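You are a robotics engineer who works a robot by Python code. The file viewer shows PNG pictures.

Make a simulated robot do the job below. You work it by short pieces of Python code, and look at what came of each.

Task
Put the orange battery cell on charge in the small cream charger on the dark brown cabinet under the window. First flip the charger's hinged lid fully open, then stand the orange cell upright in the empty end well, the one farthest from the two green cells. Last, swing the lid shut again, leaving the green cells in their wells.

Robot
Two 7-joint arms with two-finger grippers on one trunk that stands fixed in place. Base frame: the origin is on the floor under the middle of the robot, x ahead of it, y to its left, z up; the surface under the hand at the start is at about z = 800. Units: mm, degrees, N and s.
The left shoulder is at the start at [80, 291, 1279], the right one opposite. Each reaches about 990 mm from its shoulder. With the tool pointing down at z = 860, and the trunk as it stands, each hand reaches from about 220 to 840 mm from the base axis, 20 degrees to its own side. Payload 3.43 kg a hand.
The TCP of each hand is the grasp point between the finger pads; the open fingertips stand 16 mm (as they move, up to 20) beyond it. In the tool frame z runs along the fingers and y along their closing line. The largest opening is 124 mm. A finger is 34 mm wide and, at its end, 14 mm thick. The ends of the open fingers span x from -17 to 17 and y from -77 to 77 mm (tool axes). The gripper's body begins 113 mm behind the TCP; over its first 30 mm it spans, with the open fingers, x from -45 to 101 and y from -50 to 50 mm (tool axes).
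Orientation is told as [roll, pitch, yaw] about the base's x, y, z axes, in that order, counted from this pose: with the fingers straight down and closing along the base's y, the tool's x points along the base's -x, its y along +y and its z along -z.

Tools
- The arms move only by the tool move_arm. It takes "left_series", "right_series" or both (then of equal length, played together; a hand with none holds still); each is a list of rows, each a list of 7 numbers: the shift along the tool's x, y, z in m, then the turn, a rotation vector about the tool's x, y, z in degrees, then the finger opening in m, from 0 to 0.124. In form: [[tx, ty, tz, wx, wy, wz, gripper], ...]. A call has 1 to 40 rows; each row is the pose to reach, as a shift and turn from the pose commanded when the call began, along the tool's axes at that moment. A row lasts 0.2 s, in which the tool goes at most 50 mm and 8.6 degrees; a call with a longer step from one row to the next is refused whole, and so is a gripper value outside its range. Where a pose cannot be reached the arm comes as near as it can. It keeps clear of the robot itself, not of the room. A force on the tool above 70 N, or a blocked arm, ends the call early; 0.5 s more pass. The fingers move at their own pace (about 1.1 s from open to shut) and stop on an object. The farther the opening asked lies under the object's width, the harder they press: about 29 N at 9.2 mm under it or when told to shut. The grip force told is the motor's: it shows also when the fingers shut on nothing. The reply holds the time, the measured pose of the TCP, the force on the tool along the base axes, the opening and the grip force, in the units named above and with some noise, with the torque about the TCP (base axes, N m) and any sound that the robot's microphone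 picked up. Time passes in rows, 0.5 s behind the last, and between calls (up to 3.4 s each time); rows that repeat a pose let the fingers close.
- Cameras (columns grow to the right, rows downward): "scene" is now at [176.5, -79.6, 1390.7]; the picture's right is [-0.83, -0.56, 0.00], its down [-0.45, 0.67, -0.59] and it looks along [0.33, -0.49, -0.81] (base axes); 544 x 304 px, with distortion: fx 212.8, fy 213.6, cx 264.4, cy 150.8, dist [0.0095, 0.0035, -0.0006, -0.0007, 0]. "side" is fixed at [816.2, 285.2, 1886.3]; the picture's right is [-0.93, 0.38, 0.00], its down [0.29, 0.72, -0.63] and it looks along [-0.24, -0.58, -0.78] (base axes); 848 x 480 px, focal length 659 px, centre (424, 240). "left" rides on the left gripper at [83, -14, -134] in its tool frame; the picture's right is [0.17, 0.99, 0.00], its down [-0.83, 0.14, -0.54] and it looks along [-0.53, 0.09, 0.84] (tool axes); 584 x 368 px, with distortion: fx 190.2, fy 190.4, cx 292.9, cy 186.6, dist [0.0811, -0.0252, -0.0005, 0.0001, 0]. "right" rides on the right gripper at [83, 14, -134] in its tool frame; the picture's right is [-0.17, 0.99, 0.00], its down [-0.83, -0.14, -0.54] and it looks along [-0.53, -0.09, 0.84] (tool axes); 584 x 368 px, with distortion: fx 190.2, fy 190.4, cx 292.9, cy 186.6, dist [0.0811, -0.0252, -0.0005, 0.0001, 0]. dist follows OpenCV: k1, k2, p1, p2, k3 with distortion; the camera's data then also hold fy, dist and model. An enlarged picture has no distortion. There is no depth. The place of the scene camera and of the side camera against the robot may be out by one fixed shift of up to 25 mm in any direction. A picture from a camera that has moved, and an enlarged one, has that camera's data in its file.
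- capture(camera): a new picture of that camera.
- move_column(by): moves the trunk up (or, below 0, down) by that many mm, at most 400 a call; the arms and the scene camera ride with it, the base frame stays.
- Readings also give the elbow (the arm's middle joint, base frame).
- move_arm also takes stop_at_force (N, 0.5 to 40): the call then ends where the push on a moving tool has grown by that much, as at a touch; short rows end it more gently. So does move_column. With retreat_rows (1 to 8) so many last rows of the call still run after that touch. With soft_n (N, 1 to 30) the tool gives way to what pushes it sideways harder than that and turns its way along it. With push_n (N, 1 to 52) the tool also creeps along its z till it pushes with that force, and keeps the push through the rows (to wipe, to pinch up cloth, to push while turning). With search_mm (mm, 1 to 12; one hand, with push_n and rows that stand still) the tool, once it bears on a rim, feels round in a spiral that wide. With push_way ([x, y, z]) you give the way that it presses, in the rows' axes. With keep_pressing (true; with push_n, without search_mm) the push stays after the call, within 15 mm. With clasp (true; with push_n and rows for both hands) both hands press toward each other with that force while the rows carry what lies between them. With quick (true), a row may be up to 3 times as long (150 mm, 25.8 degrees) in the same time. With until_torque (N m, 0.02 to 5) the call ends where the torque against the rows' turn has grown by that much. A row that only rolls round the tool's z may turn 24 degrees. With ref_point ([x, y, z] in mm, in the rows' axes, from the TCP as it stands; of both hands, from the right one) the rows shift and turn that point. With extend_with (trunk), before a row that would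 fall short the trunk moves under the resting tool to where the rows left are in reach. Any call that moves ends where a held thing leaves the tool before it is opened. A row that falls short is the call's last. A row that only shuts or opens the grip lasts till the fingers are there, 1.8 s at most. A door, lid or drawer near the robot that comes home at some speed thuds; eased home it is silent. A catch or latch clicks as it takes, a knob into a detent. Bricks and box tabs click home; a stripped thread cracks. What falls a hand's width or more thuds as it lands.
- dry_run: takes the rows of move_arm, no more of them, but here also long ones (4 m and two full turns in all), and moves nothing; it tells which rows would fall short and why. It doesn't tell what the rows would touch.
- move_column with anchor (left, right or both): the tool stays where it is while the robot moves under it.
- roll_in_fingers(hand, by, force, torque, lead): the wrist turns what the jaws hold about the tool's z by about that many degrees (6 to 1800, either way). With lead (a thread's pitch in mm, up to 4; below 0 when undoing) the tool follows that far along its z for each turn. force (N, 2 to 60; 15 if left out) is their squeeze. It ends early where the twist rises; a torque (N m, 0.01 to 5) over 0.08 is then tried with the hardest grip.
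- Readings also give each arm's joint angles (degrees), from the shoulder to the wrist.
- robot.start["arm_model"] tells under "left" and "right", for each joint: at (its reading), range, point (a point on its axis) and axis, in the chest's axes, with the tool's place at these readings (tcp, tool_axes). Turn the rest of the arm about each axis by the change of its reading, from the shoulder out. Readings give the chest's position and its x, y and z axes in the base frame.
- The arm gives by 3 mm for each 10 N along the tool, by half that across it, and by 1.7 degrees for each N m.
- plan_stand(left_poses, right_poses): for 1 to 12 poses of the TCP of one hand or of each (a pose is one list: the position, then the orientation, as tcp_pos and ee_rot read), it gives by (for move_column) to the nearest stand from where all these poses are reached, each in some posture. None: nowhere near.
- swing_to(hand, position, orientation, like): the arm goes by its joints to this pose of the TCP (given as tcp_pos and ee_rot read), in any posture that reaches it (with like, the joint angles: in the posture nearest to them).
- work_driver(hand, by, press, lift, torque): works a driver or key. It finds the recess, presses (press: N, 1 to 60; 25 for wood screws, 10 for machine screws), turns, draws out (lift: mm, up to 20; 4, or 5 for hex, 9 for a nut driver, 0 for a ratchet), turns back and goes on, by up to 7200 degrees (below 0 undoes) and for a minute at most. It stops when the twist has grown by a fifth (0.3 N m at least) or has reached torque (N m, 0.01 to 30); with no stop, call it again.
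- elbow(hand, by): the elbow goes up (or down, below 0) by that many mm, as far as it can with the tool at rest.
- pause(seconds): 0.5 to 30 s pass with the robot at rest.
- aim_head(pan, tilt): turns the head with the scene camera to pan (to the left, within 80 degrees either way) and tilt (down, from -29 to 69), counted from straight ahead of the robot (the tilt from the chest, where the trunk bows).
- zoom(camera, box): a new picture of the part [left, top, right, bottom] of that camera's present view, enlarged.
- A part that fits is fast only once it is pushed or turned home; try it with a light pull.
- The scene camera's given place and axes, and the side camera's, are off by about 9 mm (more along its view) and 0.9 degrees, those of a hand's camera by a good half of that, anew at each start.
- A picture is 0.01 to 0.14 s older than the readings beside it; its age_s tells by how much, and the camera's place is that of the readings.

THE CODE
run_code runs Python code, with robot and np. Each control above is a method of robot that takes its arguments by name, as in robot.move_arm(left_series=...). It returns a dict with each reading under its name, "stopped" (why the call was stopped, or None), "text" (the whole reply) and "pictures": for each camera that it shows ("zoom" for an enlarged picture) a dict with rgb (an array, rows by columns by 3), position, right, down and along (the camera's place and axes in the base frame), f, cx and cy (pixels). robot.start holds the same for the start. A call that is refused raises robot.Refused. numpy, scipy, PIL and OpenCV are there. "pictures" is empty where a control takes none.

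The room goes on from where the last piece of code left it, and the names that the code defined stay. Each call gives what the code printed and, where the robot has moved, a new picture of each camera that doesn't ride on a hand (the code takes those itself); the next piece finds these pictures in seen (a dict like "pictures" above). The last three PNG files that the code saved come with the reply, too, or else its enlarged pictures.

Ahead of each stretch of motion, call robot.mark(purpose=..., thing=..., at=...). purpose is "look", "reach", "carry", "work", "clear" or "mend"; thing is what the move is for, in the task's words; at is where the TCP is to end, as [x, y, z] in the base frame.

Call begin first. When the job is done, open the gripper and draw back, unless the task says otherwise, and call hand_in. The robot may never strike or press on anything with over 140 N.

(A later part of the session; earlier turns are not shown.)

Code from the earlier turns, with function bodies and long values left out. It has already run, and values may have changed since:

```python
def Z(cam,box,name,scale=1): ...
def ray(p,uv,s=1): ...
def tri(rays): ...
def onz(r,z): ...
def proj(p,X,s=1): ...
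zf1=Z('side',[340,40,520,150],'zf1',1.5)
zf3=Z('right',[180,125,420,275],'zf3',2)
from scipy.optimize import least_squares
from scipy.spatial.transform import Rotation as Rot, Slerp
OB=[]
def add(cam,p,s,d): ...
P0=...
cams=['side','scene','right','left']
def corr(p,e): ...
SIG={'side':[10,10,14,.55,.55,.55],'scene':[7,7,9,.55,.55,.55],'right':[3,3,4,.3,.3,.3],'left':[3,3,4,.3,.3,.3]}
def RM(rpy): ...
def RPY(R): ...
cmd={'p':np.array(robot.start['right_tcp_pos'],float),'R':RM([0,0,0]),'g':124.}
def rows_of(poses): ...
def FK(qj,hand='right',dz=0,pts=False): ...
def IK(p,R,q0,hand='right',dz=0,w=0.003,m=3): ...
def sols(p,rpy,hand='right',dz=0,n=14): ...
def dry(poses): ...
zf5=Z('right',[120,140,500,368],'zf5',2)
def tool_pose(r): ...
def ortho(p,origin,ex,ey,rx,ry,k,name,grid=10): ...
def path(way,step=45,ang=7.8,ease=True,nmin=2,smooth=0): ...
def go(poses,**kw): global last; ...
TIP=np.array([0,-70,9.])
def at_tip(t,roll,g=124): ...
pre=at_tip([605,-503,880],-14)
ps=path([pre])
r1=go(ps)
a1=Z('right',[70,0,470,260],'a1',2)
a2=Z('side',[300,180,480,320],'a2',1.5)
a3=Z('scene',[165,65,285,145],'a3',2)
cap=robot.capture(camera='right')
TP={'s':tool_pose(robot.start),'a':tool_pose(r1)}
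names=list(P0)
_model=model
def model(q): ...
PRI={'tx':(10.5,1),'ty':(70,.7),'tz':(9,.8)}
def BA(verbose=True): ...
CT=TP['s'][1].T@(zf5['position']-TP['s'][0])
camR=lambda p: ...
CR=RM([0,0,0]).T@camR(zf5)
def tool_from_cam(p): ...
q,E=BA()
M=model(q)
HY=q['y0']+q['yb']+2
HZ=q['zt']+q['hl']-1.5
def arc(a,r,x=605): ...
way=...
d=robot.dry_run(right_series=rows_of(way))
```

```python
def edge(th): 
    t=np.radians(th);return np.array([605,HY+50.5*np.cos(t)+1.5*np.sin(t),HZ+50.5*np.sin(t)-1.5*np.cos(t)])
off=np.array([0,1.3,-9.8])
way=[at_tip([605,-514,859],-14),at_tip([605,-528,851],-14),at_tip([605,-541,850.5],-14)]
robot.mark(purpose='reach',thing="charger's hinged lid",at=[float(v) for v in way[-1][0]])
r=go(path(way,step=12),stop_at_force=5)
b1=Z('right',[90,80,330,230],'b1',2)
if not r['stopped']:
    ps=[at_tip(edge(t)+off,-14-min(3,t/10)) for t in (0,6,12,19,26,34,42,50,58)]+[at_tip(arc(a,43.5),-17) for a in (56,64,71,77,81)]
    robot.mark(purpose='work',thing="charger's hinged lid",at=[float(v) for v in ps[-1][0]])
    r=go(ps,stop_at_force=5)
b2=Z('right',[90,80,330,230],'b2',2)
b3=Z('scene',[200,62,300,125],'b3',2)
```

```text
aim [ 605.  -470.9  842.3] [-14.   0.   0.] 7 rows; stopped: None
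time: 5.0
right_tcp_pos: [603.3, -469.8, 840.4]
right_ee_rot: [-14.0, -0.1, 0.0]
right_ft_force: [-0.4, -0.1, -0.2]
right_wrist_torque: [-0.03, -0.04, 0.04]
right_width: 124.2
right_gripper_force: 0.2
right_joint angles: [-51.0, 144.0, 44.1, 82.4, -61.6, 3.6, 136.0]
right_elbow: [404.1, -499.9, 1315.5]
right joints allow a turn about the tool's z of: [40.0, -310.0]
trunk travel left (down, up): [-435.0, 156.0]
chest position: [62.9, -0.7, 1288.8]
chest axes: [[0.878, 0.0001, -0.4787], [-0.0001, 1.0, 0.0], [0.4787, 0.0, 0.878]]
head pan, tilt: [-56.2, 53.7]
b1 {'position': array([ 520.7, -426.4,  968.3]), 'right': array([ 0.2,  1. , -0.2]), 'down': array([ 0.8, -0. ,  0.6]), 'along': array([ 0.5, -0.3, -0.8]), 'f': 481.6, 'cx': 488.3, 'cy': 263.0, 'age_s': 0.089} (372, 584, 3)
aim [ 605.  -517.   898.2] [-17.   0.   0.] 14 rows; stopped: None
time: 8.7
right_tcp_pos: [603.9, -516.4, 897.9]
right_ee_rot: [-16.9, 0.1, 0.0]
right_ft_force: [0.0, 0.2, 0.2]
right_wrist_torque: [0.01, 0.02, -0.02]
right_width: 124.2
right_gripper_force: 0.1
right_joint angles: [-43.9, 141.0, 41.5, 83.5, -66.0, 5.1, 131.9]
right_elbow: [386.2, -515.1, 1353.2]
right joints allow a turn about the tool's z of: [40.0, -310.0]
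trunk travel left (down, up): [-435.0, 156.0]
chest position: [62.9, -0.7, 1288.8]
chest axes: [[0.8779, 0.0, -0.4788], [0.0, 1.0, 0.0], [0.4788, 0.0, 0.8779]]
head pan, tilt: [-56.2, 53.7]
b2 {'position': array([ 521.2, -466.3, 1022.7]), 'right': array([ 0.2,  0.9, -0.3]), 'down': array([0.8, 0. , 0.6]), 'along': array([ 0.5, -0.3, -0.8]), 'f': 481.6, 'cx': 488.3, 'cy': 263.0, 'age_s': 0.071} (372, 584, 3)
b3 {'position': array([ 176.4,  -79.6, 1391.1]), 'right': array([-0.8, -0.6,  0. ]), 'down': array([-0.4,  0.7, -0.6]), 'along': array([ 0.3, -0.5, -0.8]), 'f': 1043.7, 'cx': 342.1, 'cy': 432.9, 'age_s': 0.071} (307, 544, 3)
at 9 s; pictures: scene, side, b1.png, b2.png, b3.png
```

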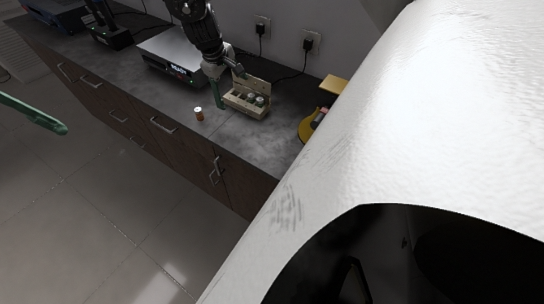

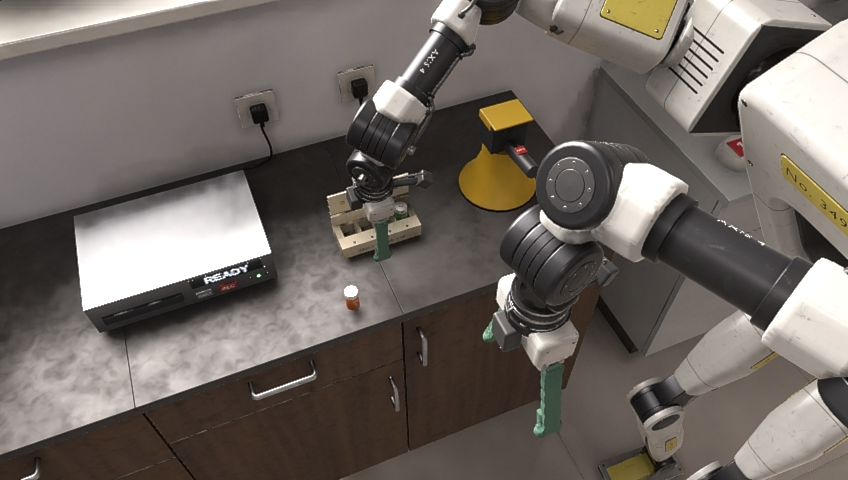

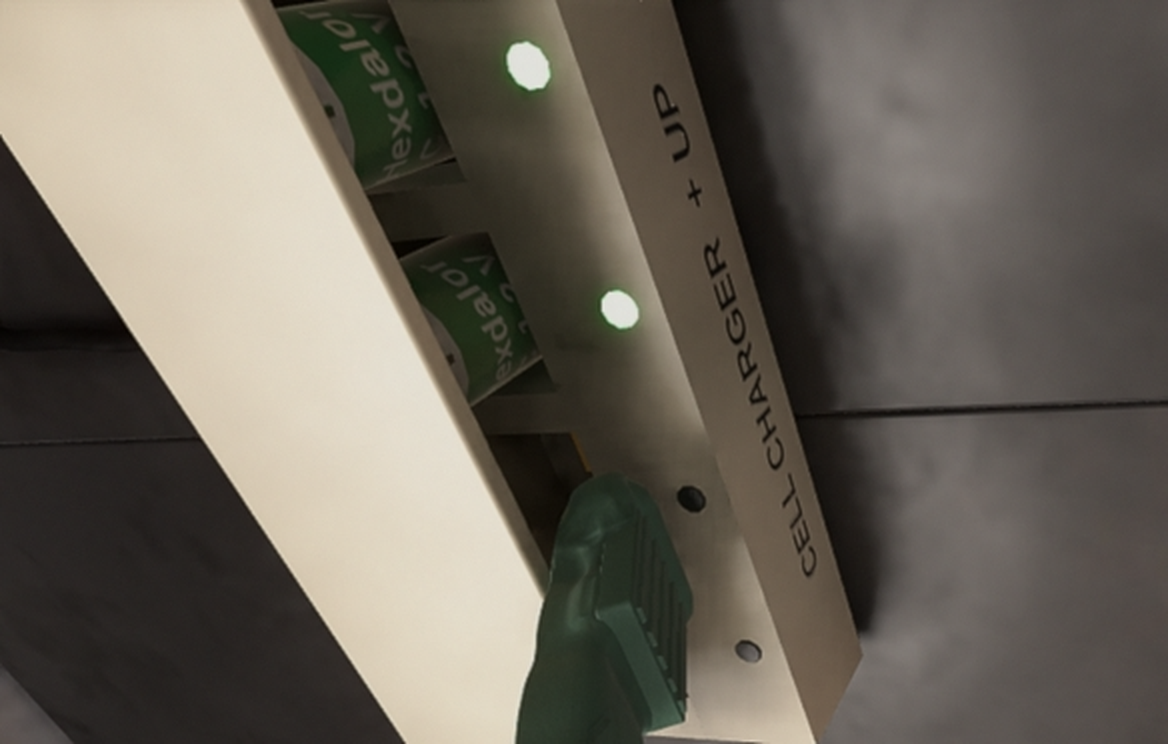

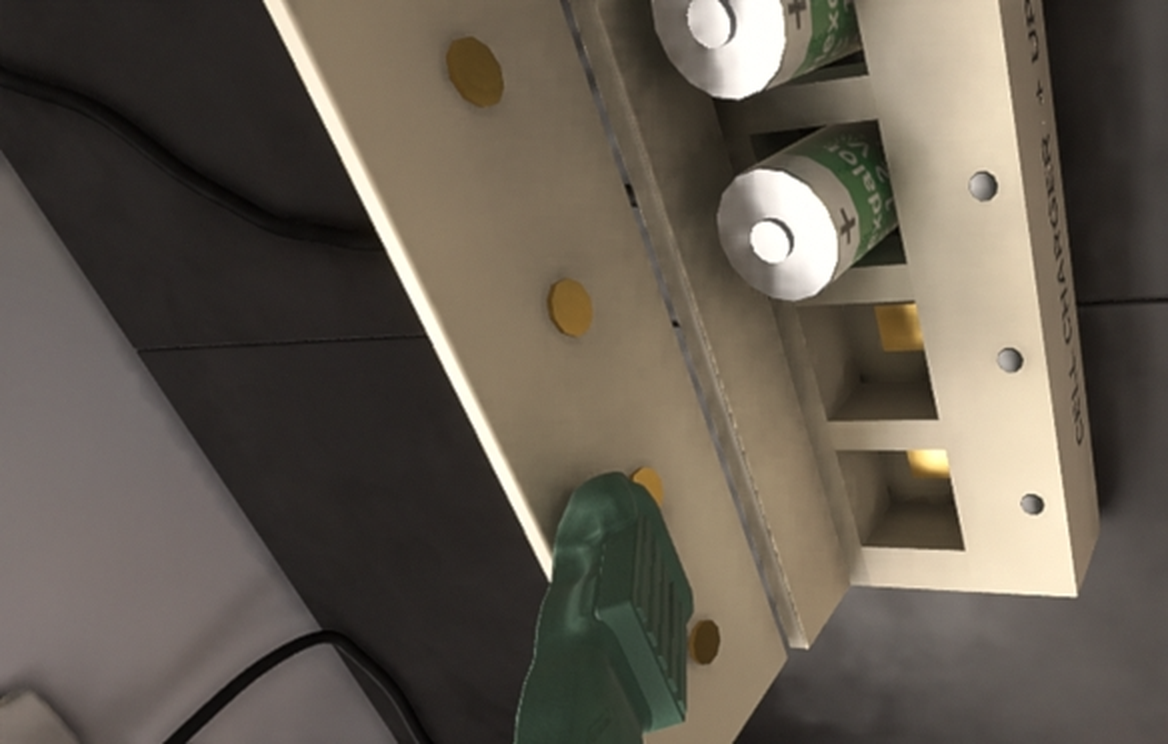

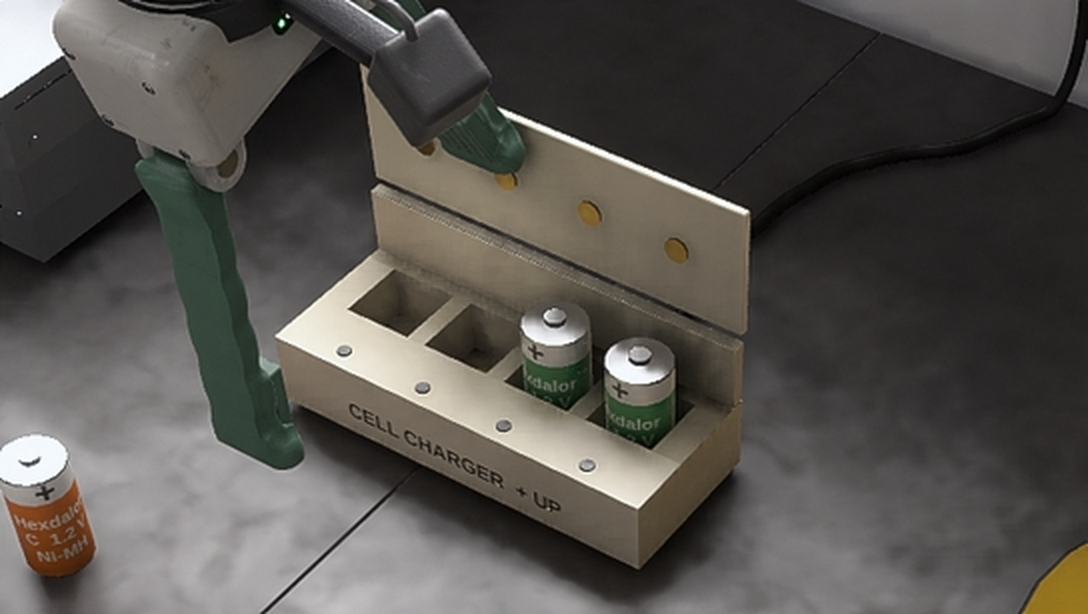

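```python
def onx(r,x):
    o,d=r;return o+d*(x-o[0])/d[0]
c=corr(b3,E['scene'])
for n,uv in [('top',(749,212)),('low',(744,333)),('wall top',(741,345)),('F',(639,509))]: print(n,onx(ray(c,uv,2),495.1))
ps=[at_tip(arc(a,43.5),-17) for a in np.arange(83,108,1.5)]
robot.mark(purpose='work',thing="charger's hinged lid",at=[float(v) for v in ps[-1][0]])
r=go(ps,stop_at_force=1.5)
tp,tR=tool_pose(r);t=tp+tR@TIP;print('tip',t,np.degrees(np.arctan2(t[2]-HZ,t[1]-HY)))
c2=Z('right',[60,20,360,230],'c2',2)
c3=Z('scene',[200,62,300,125],'c3',2)
```

```text
top [ 495.1 -596.1  919.6]
low [ 495.1 -595.7  867.4]
wall top [ 495.1 -593.9  863.1]
F [ 495.1 -527.2  834.5]
aim [ 605.  -536.5  896.9] [-17.   0.   0.] 17 rows; stopped: None
time: 12.5
right_tcp_pos: [605.0, -535.2, 895.5]
right_ee_rot: [-17.1, 0.1, 0.0]
right_ft_force: [-0.4, 0.9, 0.7]
right_wrist_torque: [-0.05, -0.02, -0.02]
right_width: 124.2
right_gripper_force: 0.1
right_joint angles: [-43.9, 140.0, 40.4, 81.8, -65.1, 5.4, 129.5]
right_elbow: [378.8, -525.0, 1349.9]
right joints allow a turn about the tool's z of: [50.0, -300.0]
trunk travel left (down, up): [-435.0, 156.0]
chest position: [62.7, -0.5, 1288.8]
chest axes: [[0.878, -0.0001, -0.4786], [0.0, 1.0, -0.0002], [0.4786, 0.0002, 0.878]]
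head pan, tilt: [-56.2, 53.7]
tip [ 605.  -604.8  907.5] 105.72448975845978
c2 {'position': array([ 521.5, -484. , 1019.1]), 'right': array([ 0.2,  0.9, -0.3]), 'down': array([0.8, 0. , 0.6]), 'along': array([ 0.5, -0.3, -0.8]), 'f': 351.7, 'cx': 433.5, 'cy': 292.9, 'age_s': 0.093} (372, 584, 3)
c3 {'position': array([ 176.1,  -79.3, 1391.2]), 'right': array([-0.8, -0.6,  0. ]), 'down': array([-0.4,  0.7, -0.6]), 'along': array([ 0.3, -0.5, -0.8]), 'f': 1043.7, 'cx': 342.1, 'cy': 432.9, 'age_s': 0.093} (307, 544, 3)
at 12 s; pictures: scene, side, c2.png, c3.png
```

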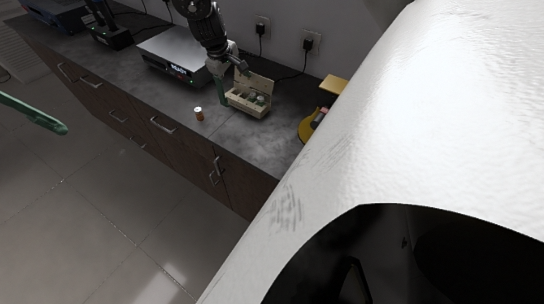

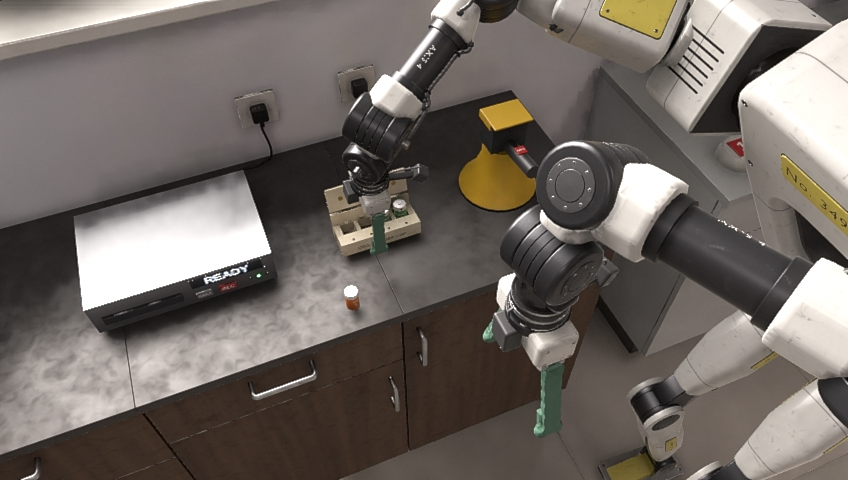

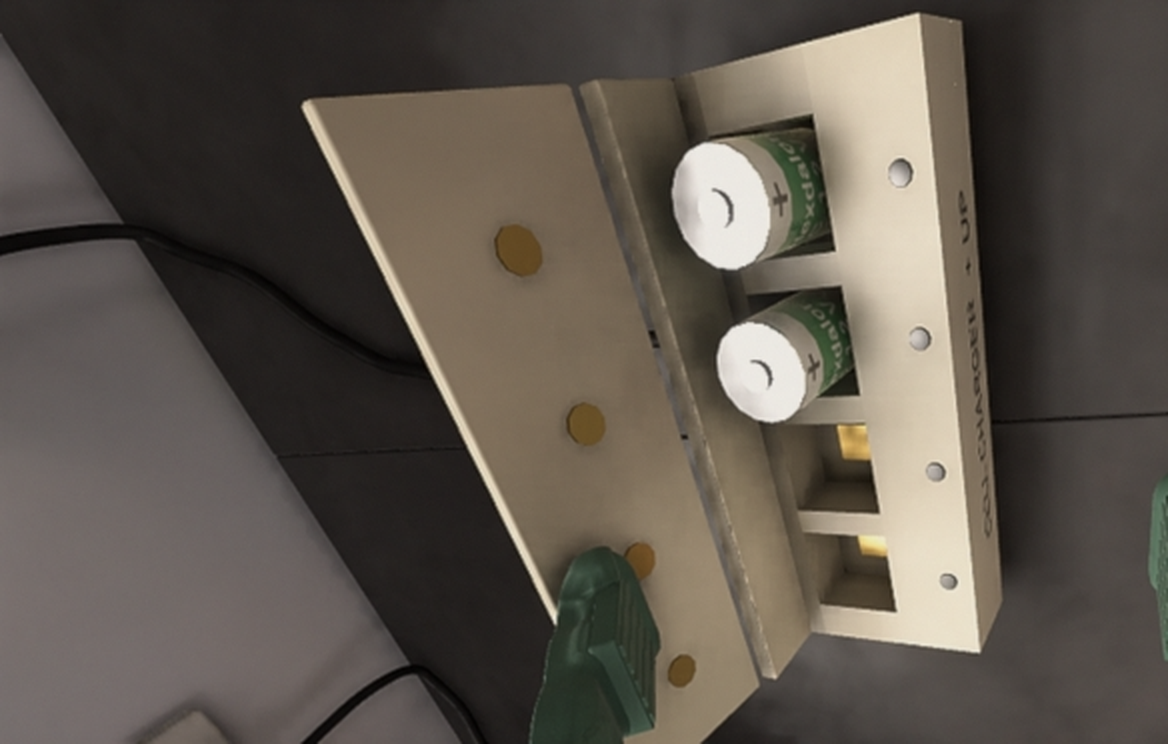

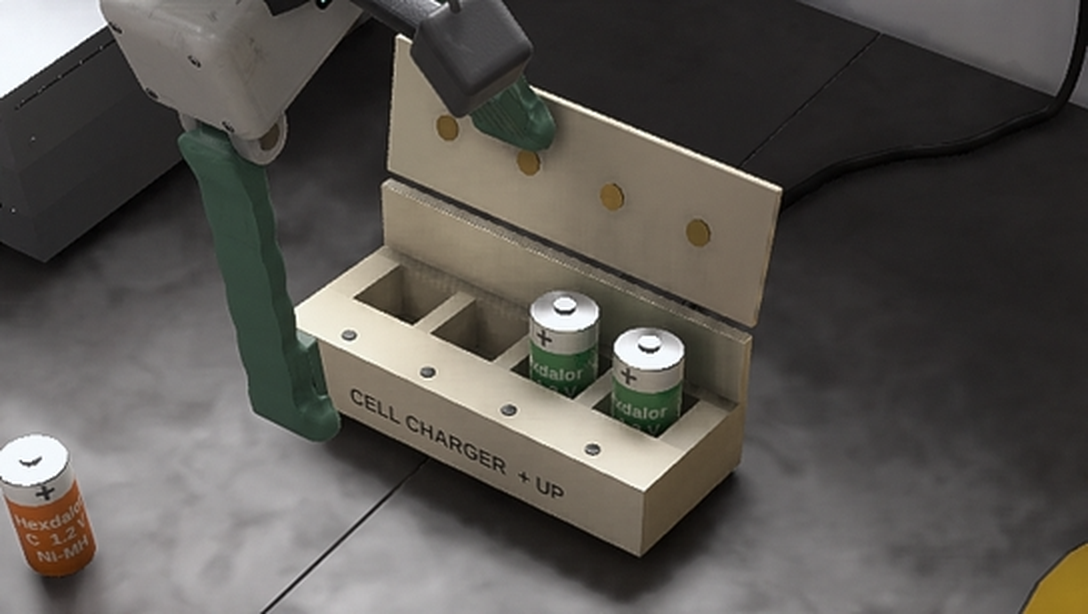

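```python
def lidpts(p,L,x=495.1):
    c=corr(p,E['scene'])
    for n,uv in L: print(n,onx(ray(c,uv,2),x))
lidpts(c3,[('top',(781,189)),('low',(754,327)),('wall top',(749,339)),('F',(644,491)),('H',(642,557))])
ps=[at_tip(arc(a,43.5),-17) for a in (105.5,103.5,101.5,99.5,97.5,95.5,93.5,91.5,89,86,82)]
robot.mark(purpose='clear',thing="charger's hinged lid",at=[float(v) for v in ps[-1][0]])
r=go(ps)
d2=Z('right',[60,20,360,230],'d2',2)
d3=Z('scene',[200,62,300,125],'d3',2)
d4=Z('side',[310,165,450,265],'d4',1.5)
```

```text
top [ 495.1 -617.2  916.2]
low [ 495.1 -602.7  865.3]
wall top [ 495.1 -599.5  862. ]
F [ 495.1 -530.6  840.6]
H [ 495.1 -528.7  808.7]
aim [ 605.  -517.8  898.4] [-17.   0.   0.] 11 rows; stopped: None
time: 14.9
right_tcp_pos: [604.9, -518.2, 895.8]
right_ee_rot: [-17.1, 0.1, 0.0]
right_ft_force: [-0.6, -0.6, -0.3]
right_wrist_torque: [0.0, 0.02, -0.01]
right_width: 124.2
right_gripper_force: 0.1
right_joint angles: [-43.9, 141.2, 41.2, 83.2, -65.7, 5.2, 131.9]
right_elbow: [386.3, -514.1, 1350.4]
right joints allow a turn about the tool's z of: [40.0, -310.0]
trunk travel left (down, up): [-435.0, 156.0]
chest position: [62.9, -0.6, 1288.8]
chest axes: [[0.8779, -0.0001, -0.4788], [0.0001, 1.0, -0.0001], [0.4788, 0.0, 0.8779]]
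head pan, tilt: [-56.2, 53.7]
d2 {'position': array([ 522.9, -466.3, 1020.8]), 'right': array([ 0.2,  0.9, -0.3]), 'down': array([0.8, 0. , 0.6]), 'along': array([ 0.5, -0.3, -0.8]), 'f': 351.7, 'cx': 433.5, 'cy': 292.9, 'age_s': 0.07} (372, 584, 3)
d3 {'position': array([ 176.4,  -79.5, 1391.1]), 'right': array([-0.8, -0.6,  0. ]), 'down': array([-0.4,  0.7, -0.6]), 'along': array([ 0.3, -0.5, -0.8]), 'f': 1043.7, 'cx': 342.1, 'cy': 432.9, 'age_s': 0.07} (307, 544, 3)
d4 {'position': array([ 816.2,  285.2, 1886.3]), 'right': array([-0.9,  0.4,  0. ]), 'down': array([ 0.3,  0.7, -0.6]), 'along': array([-0.2, -0.6, -0.8]), 'f': 3165.1, 'cx': 635.2, 'cy': 360.0, 'age_s': 0.085} (480, 848, 3)
at 15 s; pictures: scene, side, d2.png, d3.png, d4.png
```

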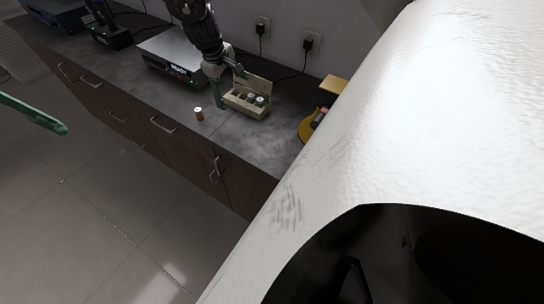

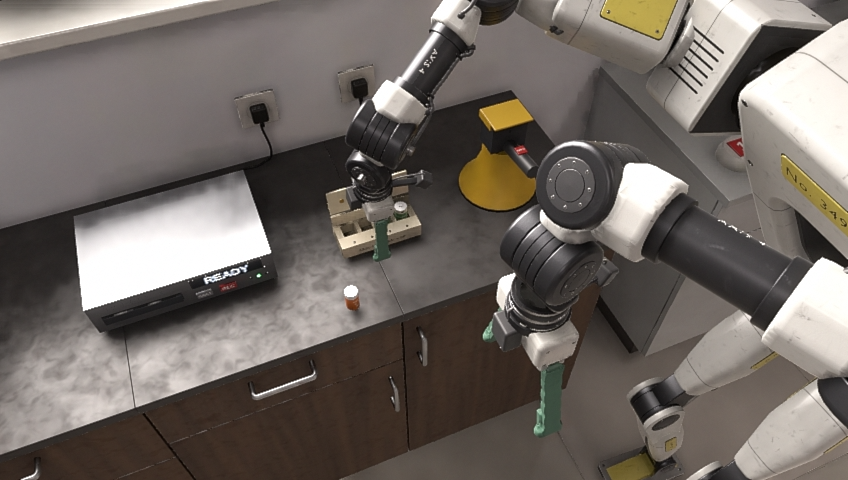

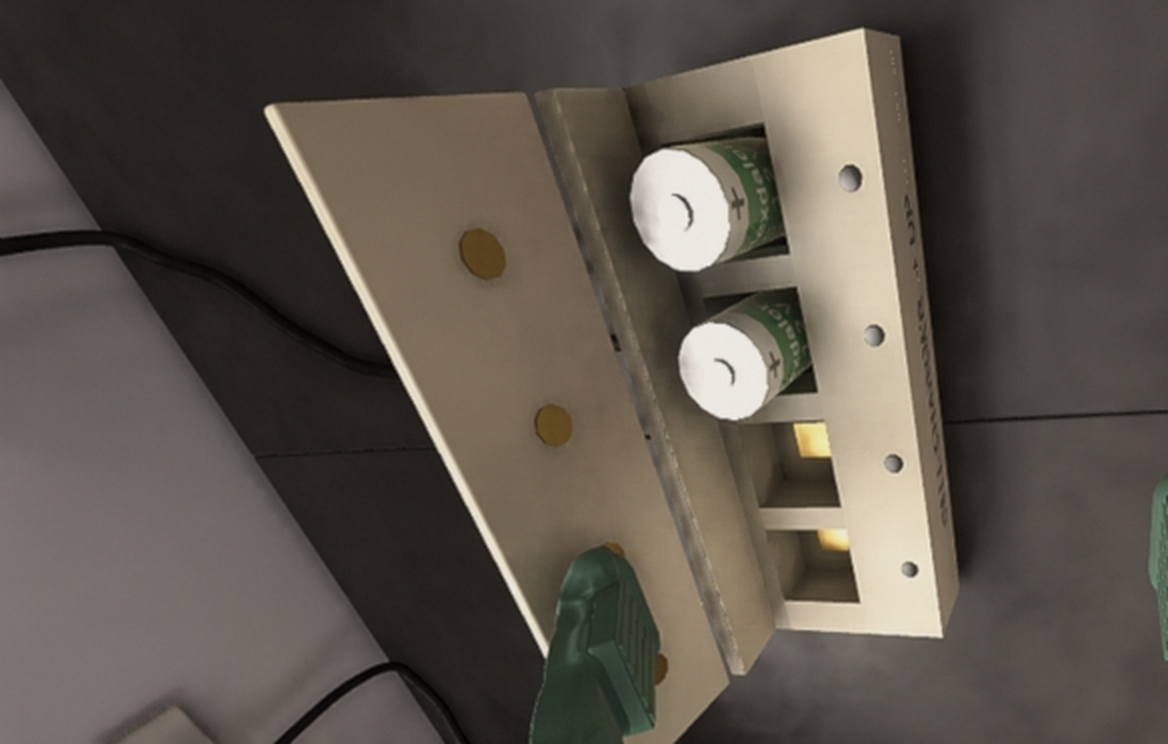

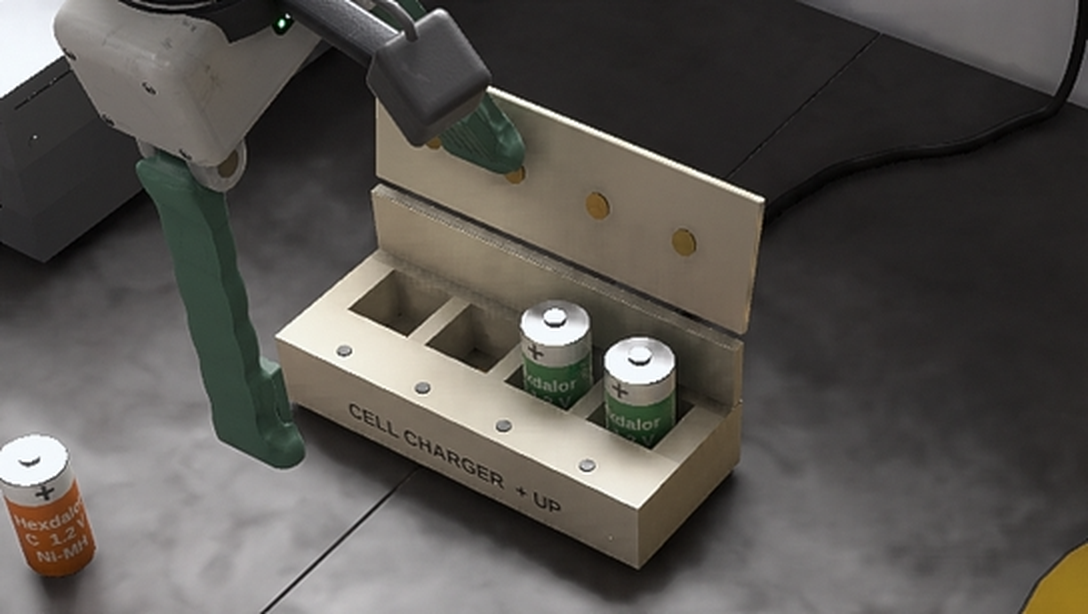

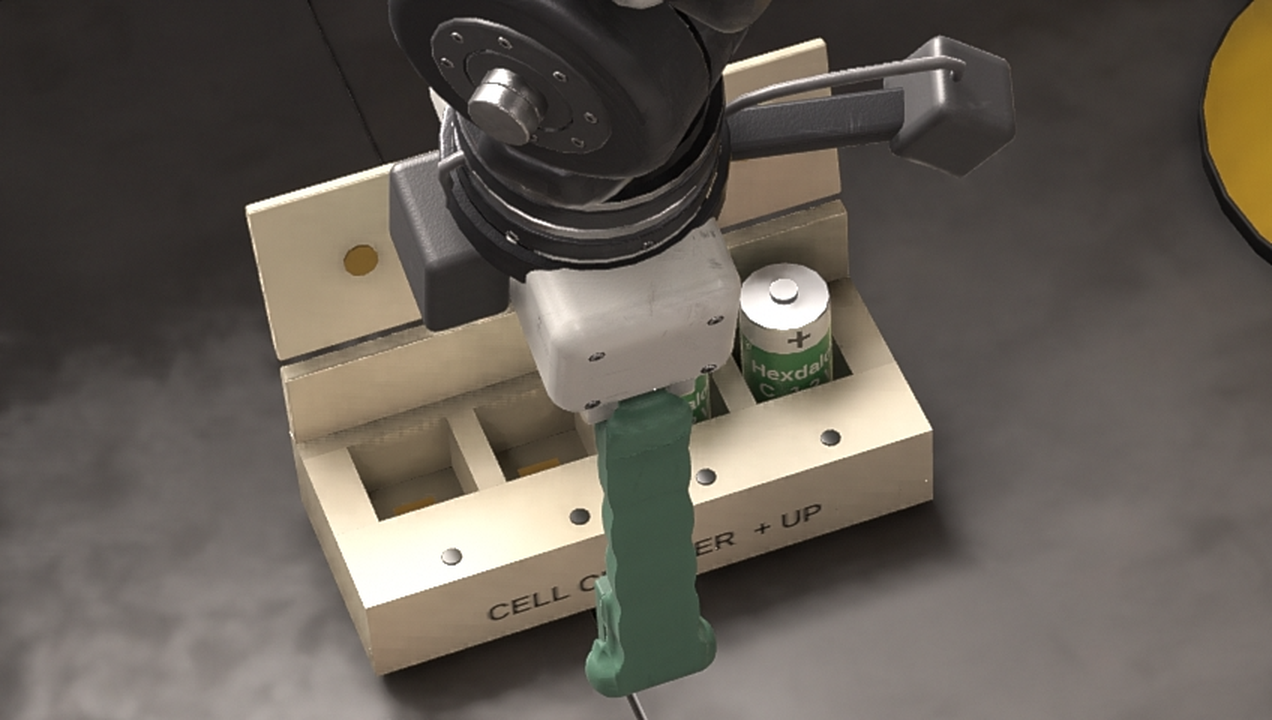

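```python
lidpts(d3,[('top',(763,200)),('low',(744,334)),('F',(639,509))])
add('right',d2,2,{'F':(864,28),'H':(899,37),'E':(943,638),'G':(959,583),'L4':(850,178),'L3':(874,335),'L2':(893.5,463),'L1':(909.5,569.5),'W1a':(860,603),'W1b':(845,528),'W1d':(785,601),'W2a':(841,507),'W2b':(825,420),'W2d':(759,507),'W3a':(819,393),'W3b':(798,287),'W4a':(791,254),'W4b':(765,123)})
add('scene',d3,2,{'F':(639,509),'H':(639,570),'E':(275,335),'L1':(344,351),'L2':(422,387.5),'L3':(503,426),'L4':(587,465),'W1a':(347,308),'W1b':(409,336),'W1c':(455,295),'W1d':(394,268),'W2a':(425,343),'W2b':(489,373)})
add('side',d4,1.5,{'E':(366,607),'F':(933,428),'G':(379,675),'H':(932,498),'L1':(451,556),'L2':(579.5,516),'L3':(706,476.5),'L4':(830,437),'W1a':(379,521),'W1b':(479,491),'W1c':(447,417),'W1d':(347,447)})
q,E=BA();M=model(q)
for k in ['W1','W3','W4','cell']:print(k,M[k])
g4=tri([ray(corr(d2,E['right']),(680,208),2),ray(corr(d3,E['scene']),(639,358),2),ray(corr(d4,E['side']),(784,296),1.5)]);print('green4 top',g4)
def RL(lean,yaw=90): return Rot.from_euler('x',lean,degrees=True).as_matrix()@RM([0,0,yaw])
for lean in (0,2,3,4):
    R=RL(lean);G=M['cell']+[0,0,-10]-R@[0,0,10]
    print(lean,G,dry(path([(G-R[:,2]*55,R,60)])+[(G,R,60),(G+[0,0,70],R,60),(M['W1']+[0,0,80],R,60),(M['W1']+[0,0,22],R,60)]))
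```

```text
top [ 495.1 -605.1  918.9]
low [ 495.1 -595.7  866.9]
F [ 495.1 -527.1  834.5]
{'x0': '579.9±0.5', 'y0': '-526.1±0.6', 'zt': '835.5±1.1', 'yaw': '0.2±0.1', 'L': '169.3±0.3', 'hb': '31.1±0.3', 'yf': '-16.9±0.3', 'yb': '-69.4±0.3', 'hl': '33.1±0.3', 'yl': '-7.9±0.2', 'pitch': '37.9±0.1', 'ww': '29.7±0.2', 'wy': '-42.9±0.2', 'cx': '682.2±0.5', 'cy': '-414.7±0.7', 'cz': '847.2±1.1', 'sx': '599.2±0.5', 'sy': '-358.0±0.7', 'sz': '800.5±1.2', 'tx': '11.2±0.3', 'ty': '70.0±0.4', 'tz': '8.3±0.9', 'px': '14.4±1.0', 'py': '38.2±0.5', 'pz': '-103.6±1.2'}
{'side': [-1.45, 16.41, 8.44, 0.11, -0.08, 0.12], 'scene': [-3.51, 10.56, 18.82, -0.38, 0.34, -0.08], 'right': [-5.46, -2.26, -4.26, 0.12, -0.02, -0.6], 'left': [-5.14, -0.67, 1.79, -0.32, -0.12, 0.04]}
rms 0.6497058862172371 [('right', 'G', array([0.3, 3.2]))]
W1 [ 636.9 -568.8  835.5]
W3 [ 561.1 -569.1  835.5]
W4 [ 523.3 -569.2  835.5]
cell [ 682.2 -414.7  847.2]
green4 top (array([ 523.7, -568.4,  861.3]), [0.6, 0.4, 0.3])
0 [ 682.2 -414.7  847.2] right hand would fall short: row 15 (row 15: joint 1, 2 at its end (1 is at the shoulder); short by 9.0 mm and 0.0 degrees; another posture of the arm reaches the last pose; with extend_with the robot looks for a place from which the rows are in reach)
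2 [ 682.2 -415.1  847.2] every row is in reach
3 [ 682.2 -415.2  847.2] every row is in reach
4 [ 682.2 -415.4  847.2] every row is in reach
at 15 s; pictures: scene, side
```

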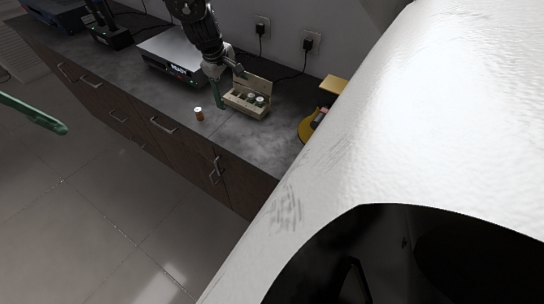

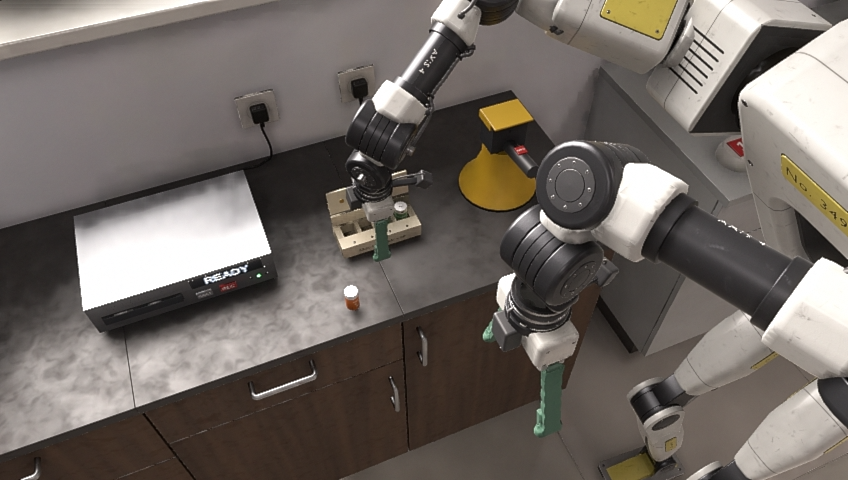

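```python
RG=RL(4);G=M['cell']+[0,0,-11]-RG@[0,0,10]
mid=Slerp([0,1],Rot.from_matrix([cmd['R'],RG]))(0.55).as_matrix()
ps=path([([650,-455,912],mid,85),(G-RG[:,2]*38,RG,56)],smooth=3)
print(dry(ps+[(G,RG,56)]))
robot.mark(purpose='reach',thing='orange battery cell',at=[float(v) for v in G])
r2=go(ps)
e1=Z('right',[170,70,420,260],'e1',2)
e2=Z('side',[295,225,435,325],'e2',1.5)
e3=Z('scene',[160,80,240,130],'e3',2)
print(tool_from_cam(e1)[0])
for p,c,s in ((e1,'right',2),(e2,'side',1.5),(e3,'scene',2)): print(c,proj(corr(p,E[c]),M['cell'],s))
```

```text
every row is in reach
aim [ 682.2 -418.1  884.1] [ 0. -4. 90.] 14 rows; stopped: None
time: 18.1
right_tcp_pos: [681.5, -418.2, 882.0]
right_ee_rot: [0.0, -4.3, 90.1]
right_ft_force: [-0.9, 0.7, 0.0]
right_wrist_torque: [-0.02, 0.0, -0.02]
right_width: 57.7
right_gripper_force: 0.0
right_joint angles: [-54.4, 146.9, 54.6, 61.0, -62.2, 23.6, 31.3]
right_elbow: [416.4, -479.6, 1300.4]
right joints allow a turn about the tool's z of: [150.0, -200.0]
trunk travel left (down, up): [-435.0, 156.0]
chest position: [63.0, -0.8, 1288.9]
chest axes: [[0.878, 0.0, -0.4787], [0.0, 1.0, 0.0001], [0.4787, -0.0001, 0.878]]
head pan, tilt: [-56.2, 53.7]
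e1 {'position': array([ 667.6, -512.5, 1010.3]), 'right': array([-1. ,  0.2,  0. ]), 'down': array([0.1, 0.8, 0.6]), 'along': array([ 0.1,  0.6, -0.8]), 'f': 380.6, 'cx': 288.1, 'cy': 227.0, 'age_s': 0.075} (372, 584, 3)
e2 {'position': array([ 816.2,  285.2, 1886.3]), 'right': array([-0.9,  0.4,  0. ]), 'down': array([ 0.3,  0.7, -0.6]), 'along': array([-0.2, -0.6, -0.8]), 'f': 3165.1, 'cx': 707.2, 'cy': 72.0, 'age_s': 0.089} (480, 848, 3)
e3 {'position': array([ 176.5,  -79.7, 1391.3]), 'right': array([-0.8, -0.6,  0. ]), 'down': array([-0.4,  0.7, -0.6]), 'along': array([ 0.3, -0.5, -0.8]), 'f': 1313.5, 'cx': 668.0, 'cy': 434.5, 'age_s': 0.075} (307, 544, 3)
[ 681.2 -418.2  883.8]
right [596.5 393.1]
side [536.1 477.4]
scene [514.1 360.1]
at 18 s; pictures: scene, side, e1.png, e2.png, e3.png
```

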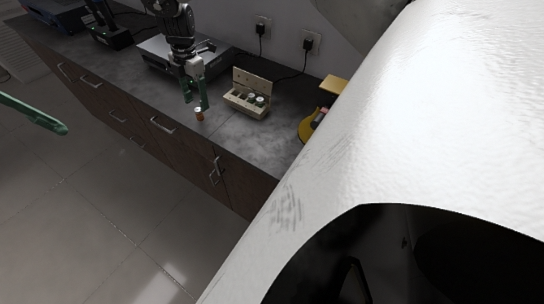

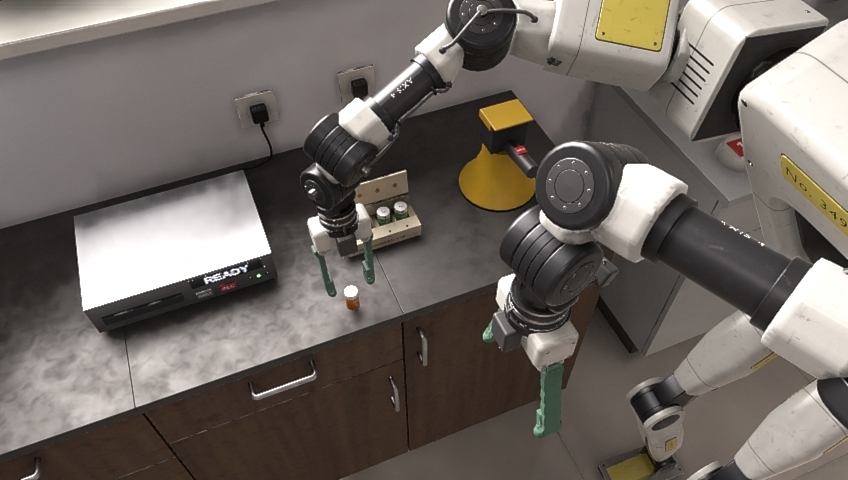

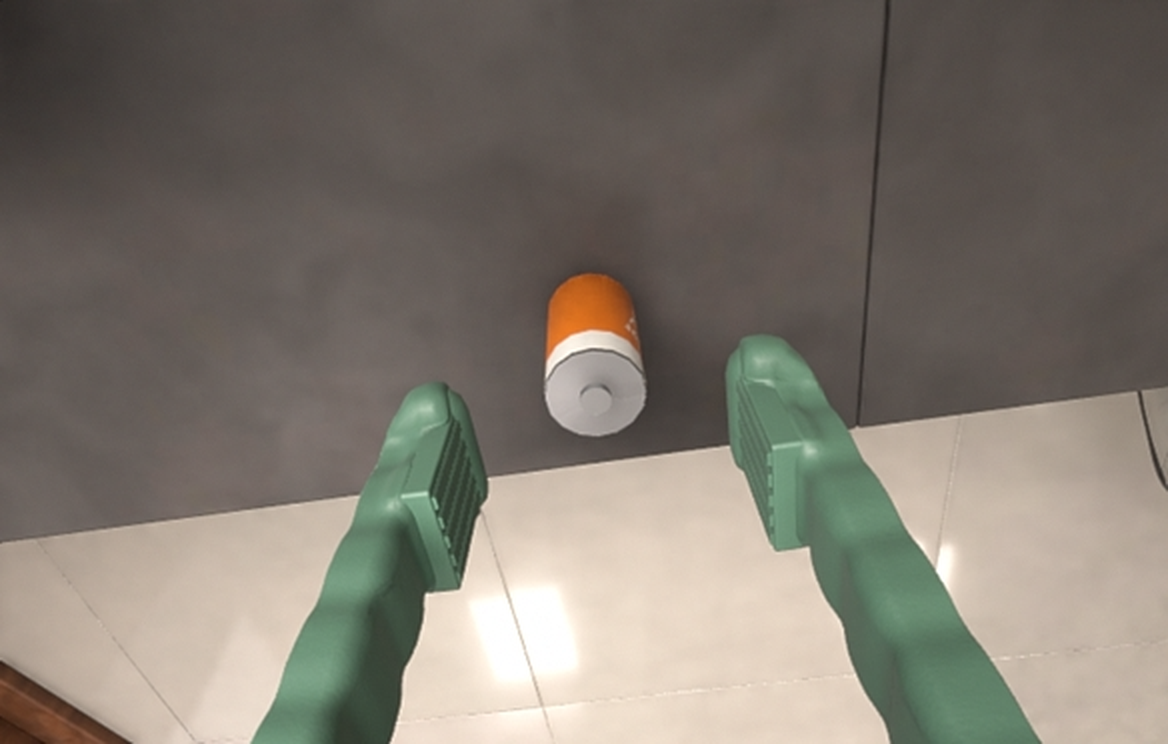

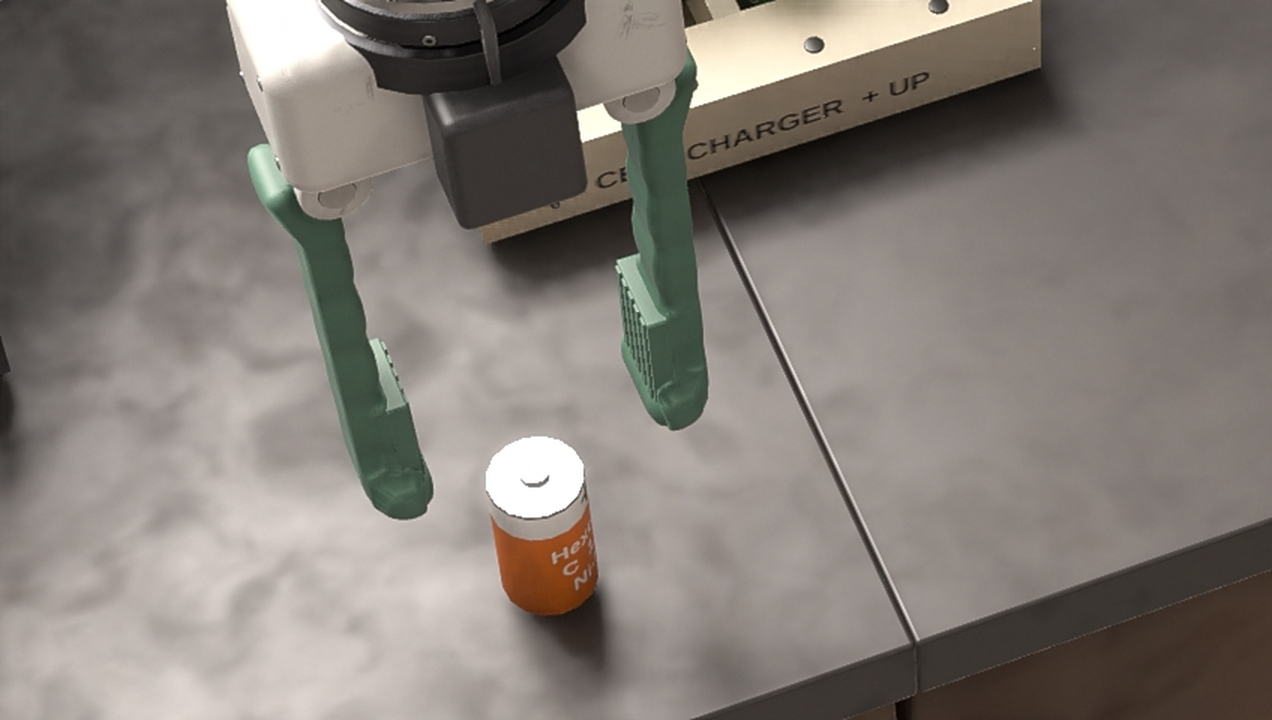

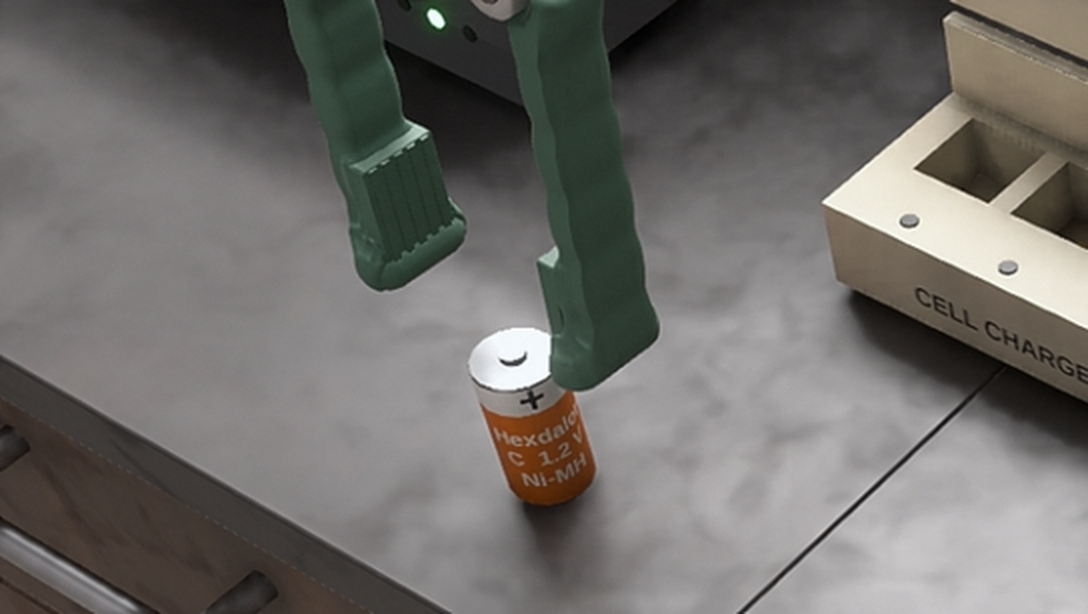

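```python
G=G+[0.6,0,-0.5]
robot.mark(purpose='reach',thing='orange battery cell',at=[float(v) for v in G])
ps=path([(G,RG,46)],step=14)+[(G,RG,16)]
r3=go(ps)
f1=Z('right',[210,100,380,230],'f1',2)
f2=Z('side',[295,240,435,330],'f2',1.5)
f3=Z('scene',[160,80,240,130],'f3',2)
print(tool_from_cam(f1)[0])
for p,c,s in ((f1,'right',2),(f2,'side',1.5),(f3,'scene',2)): print(c,proj(corr(p,E[c]),M['cell'],s))
```

```text
aim [ 682.8 -415.4  845.7] [ 0. -4. 90.] 6 rows; stopped: None
time: 20.4
right_tcp_pos: [680.5, -415.9, 844.8]
right_ee_rot: [0.1, -4.3, 90.1]
right_ft_force: [0.9, -0.1, -0.1]
right_wrist_torque: [0.01, 0.0, 0.01]
right_width: 25.6
right_gripper_force: 23.9
right_joint angles: [-63.8, 146.9, 68.2, 54.3, -68.2, 15.5, 23.9]
right_elbow: [419.2, -475.5, 1253.0]
right joints allow a turn about the tool's z of: [150.0, -200.0]
trunk travel left (down, up): [-435.0, 156.0]
chest position: [62.9, -0.7, 1288.9]
chest axes: [[0.878, 0.0, -0.4787], [0.0, 1.0, 0.0], [0.4787, 0.0, 0.878]]
head pan, tilt: [-56.2, 53.7]
f1 {'position': array([ 667.4, -509.4,  972.4]), 'right': array([-1. ,  0.2,  0. ]), 'down': array([0.1, 0.8, 0.6]), 'along': array([ 0.1,  0.6, -0.8]), 'f': 551.6, 'cx': 286.0, 'cy': 247.0, 'age_s': 0.078} (372, 584, 3)
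f2 {'position': array([ 816.2,  285.2, 1886.3]), 'right': array([-0.9,  0.4,  0. ]), 'down': array([ 0.3,  0.7, -0.6]), 'along': array([-0.2, -0.6, -0.8]), 'f': 3516.8, 'cx': 738.7, 'cy': 0.0, 'age_s': 0.093} (480, 848, 3)
f3 {'position': array([ 176.4,  -79.6, 1391.2]), 'right': array([-0.8, -0.6,  0. ]), 'down': array([-0.4,  0.7, -0.6]), 'along': array([ 0.3, -0.5, -0.8]), 'f': 1313.5, 'cx': 668.0, 'cy': 434.5, 'age_s': 0.079} (307, 544, 3)
[ 680.9 -415.3  845.8]
right [603.9 526.6]
side [525.  410.5]
scene [514.3 359.7]
at 20 s; pictures: scene, side, f1.png, f2.png, f3.png
```

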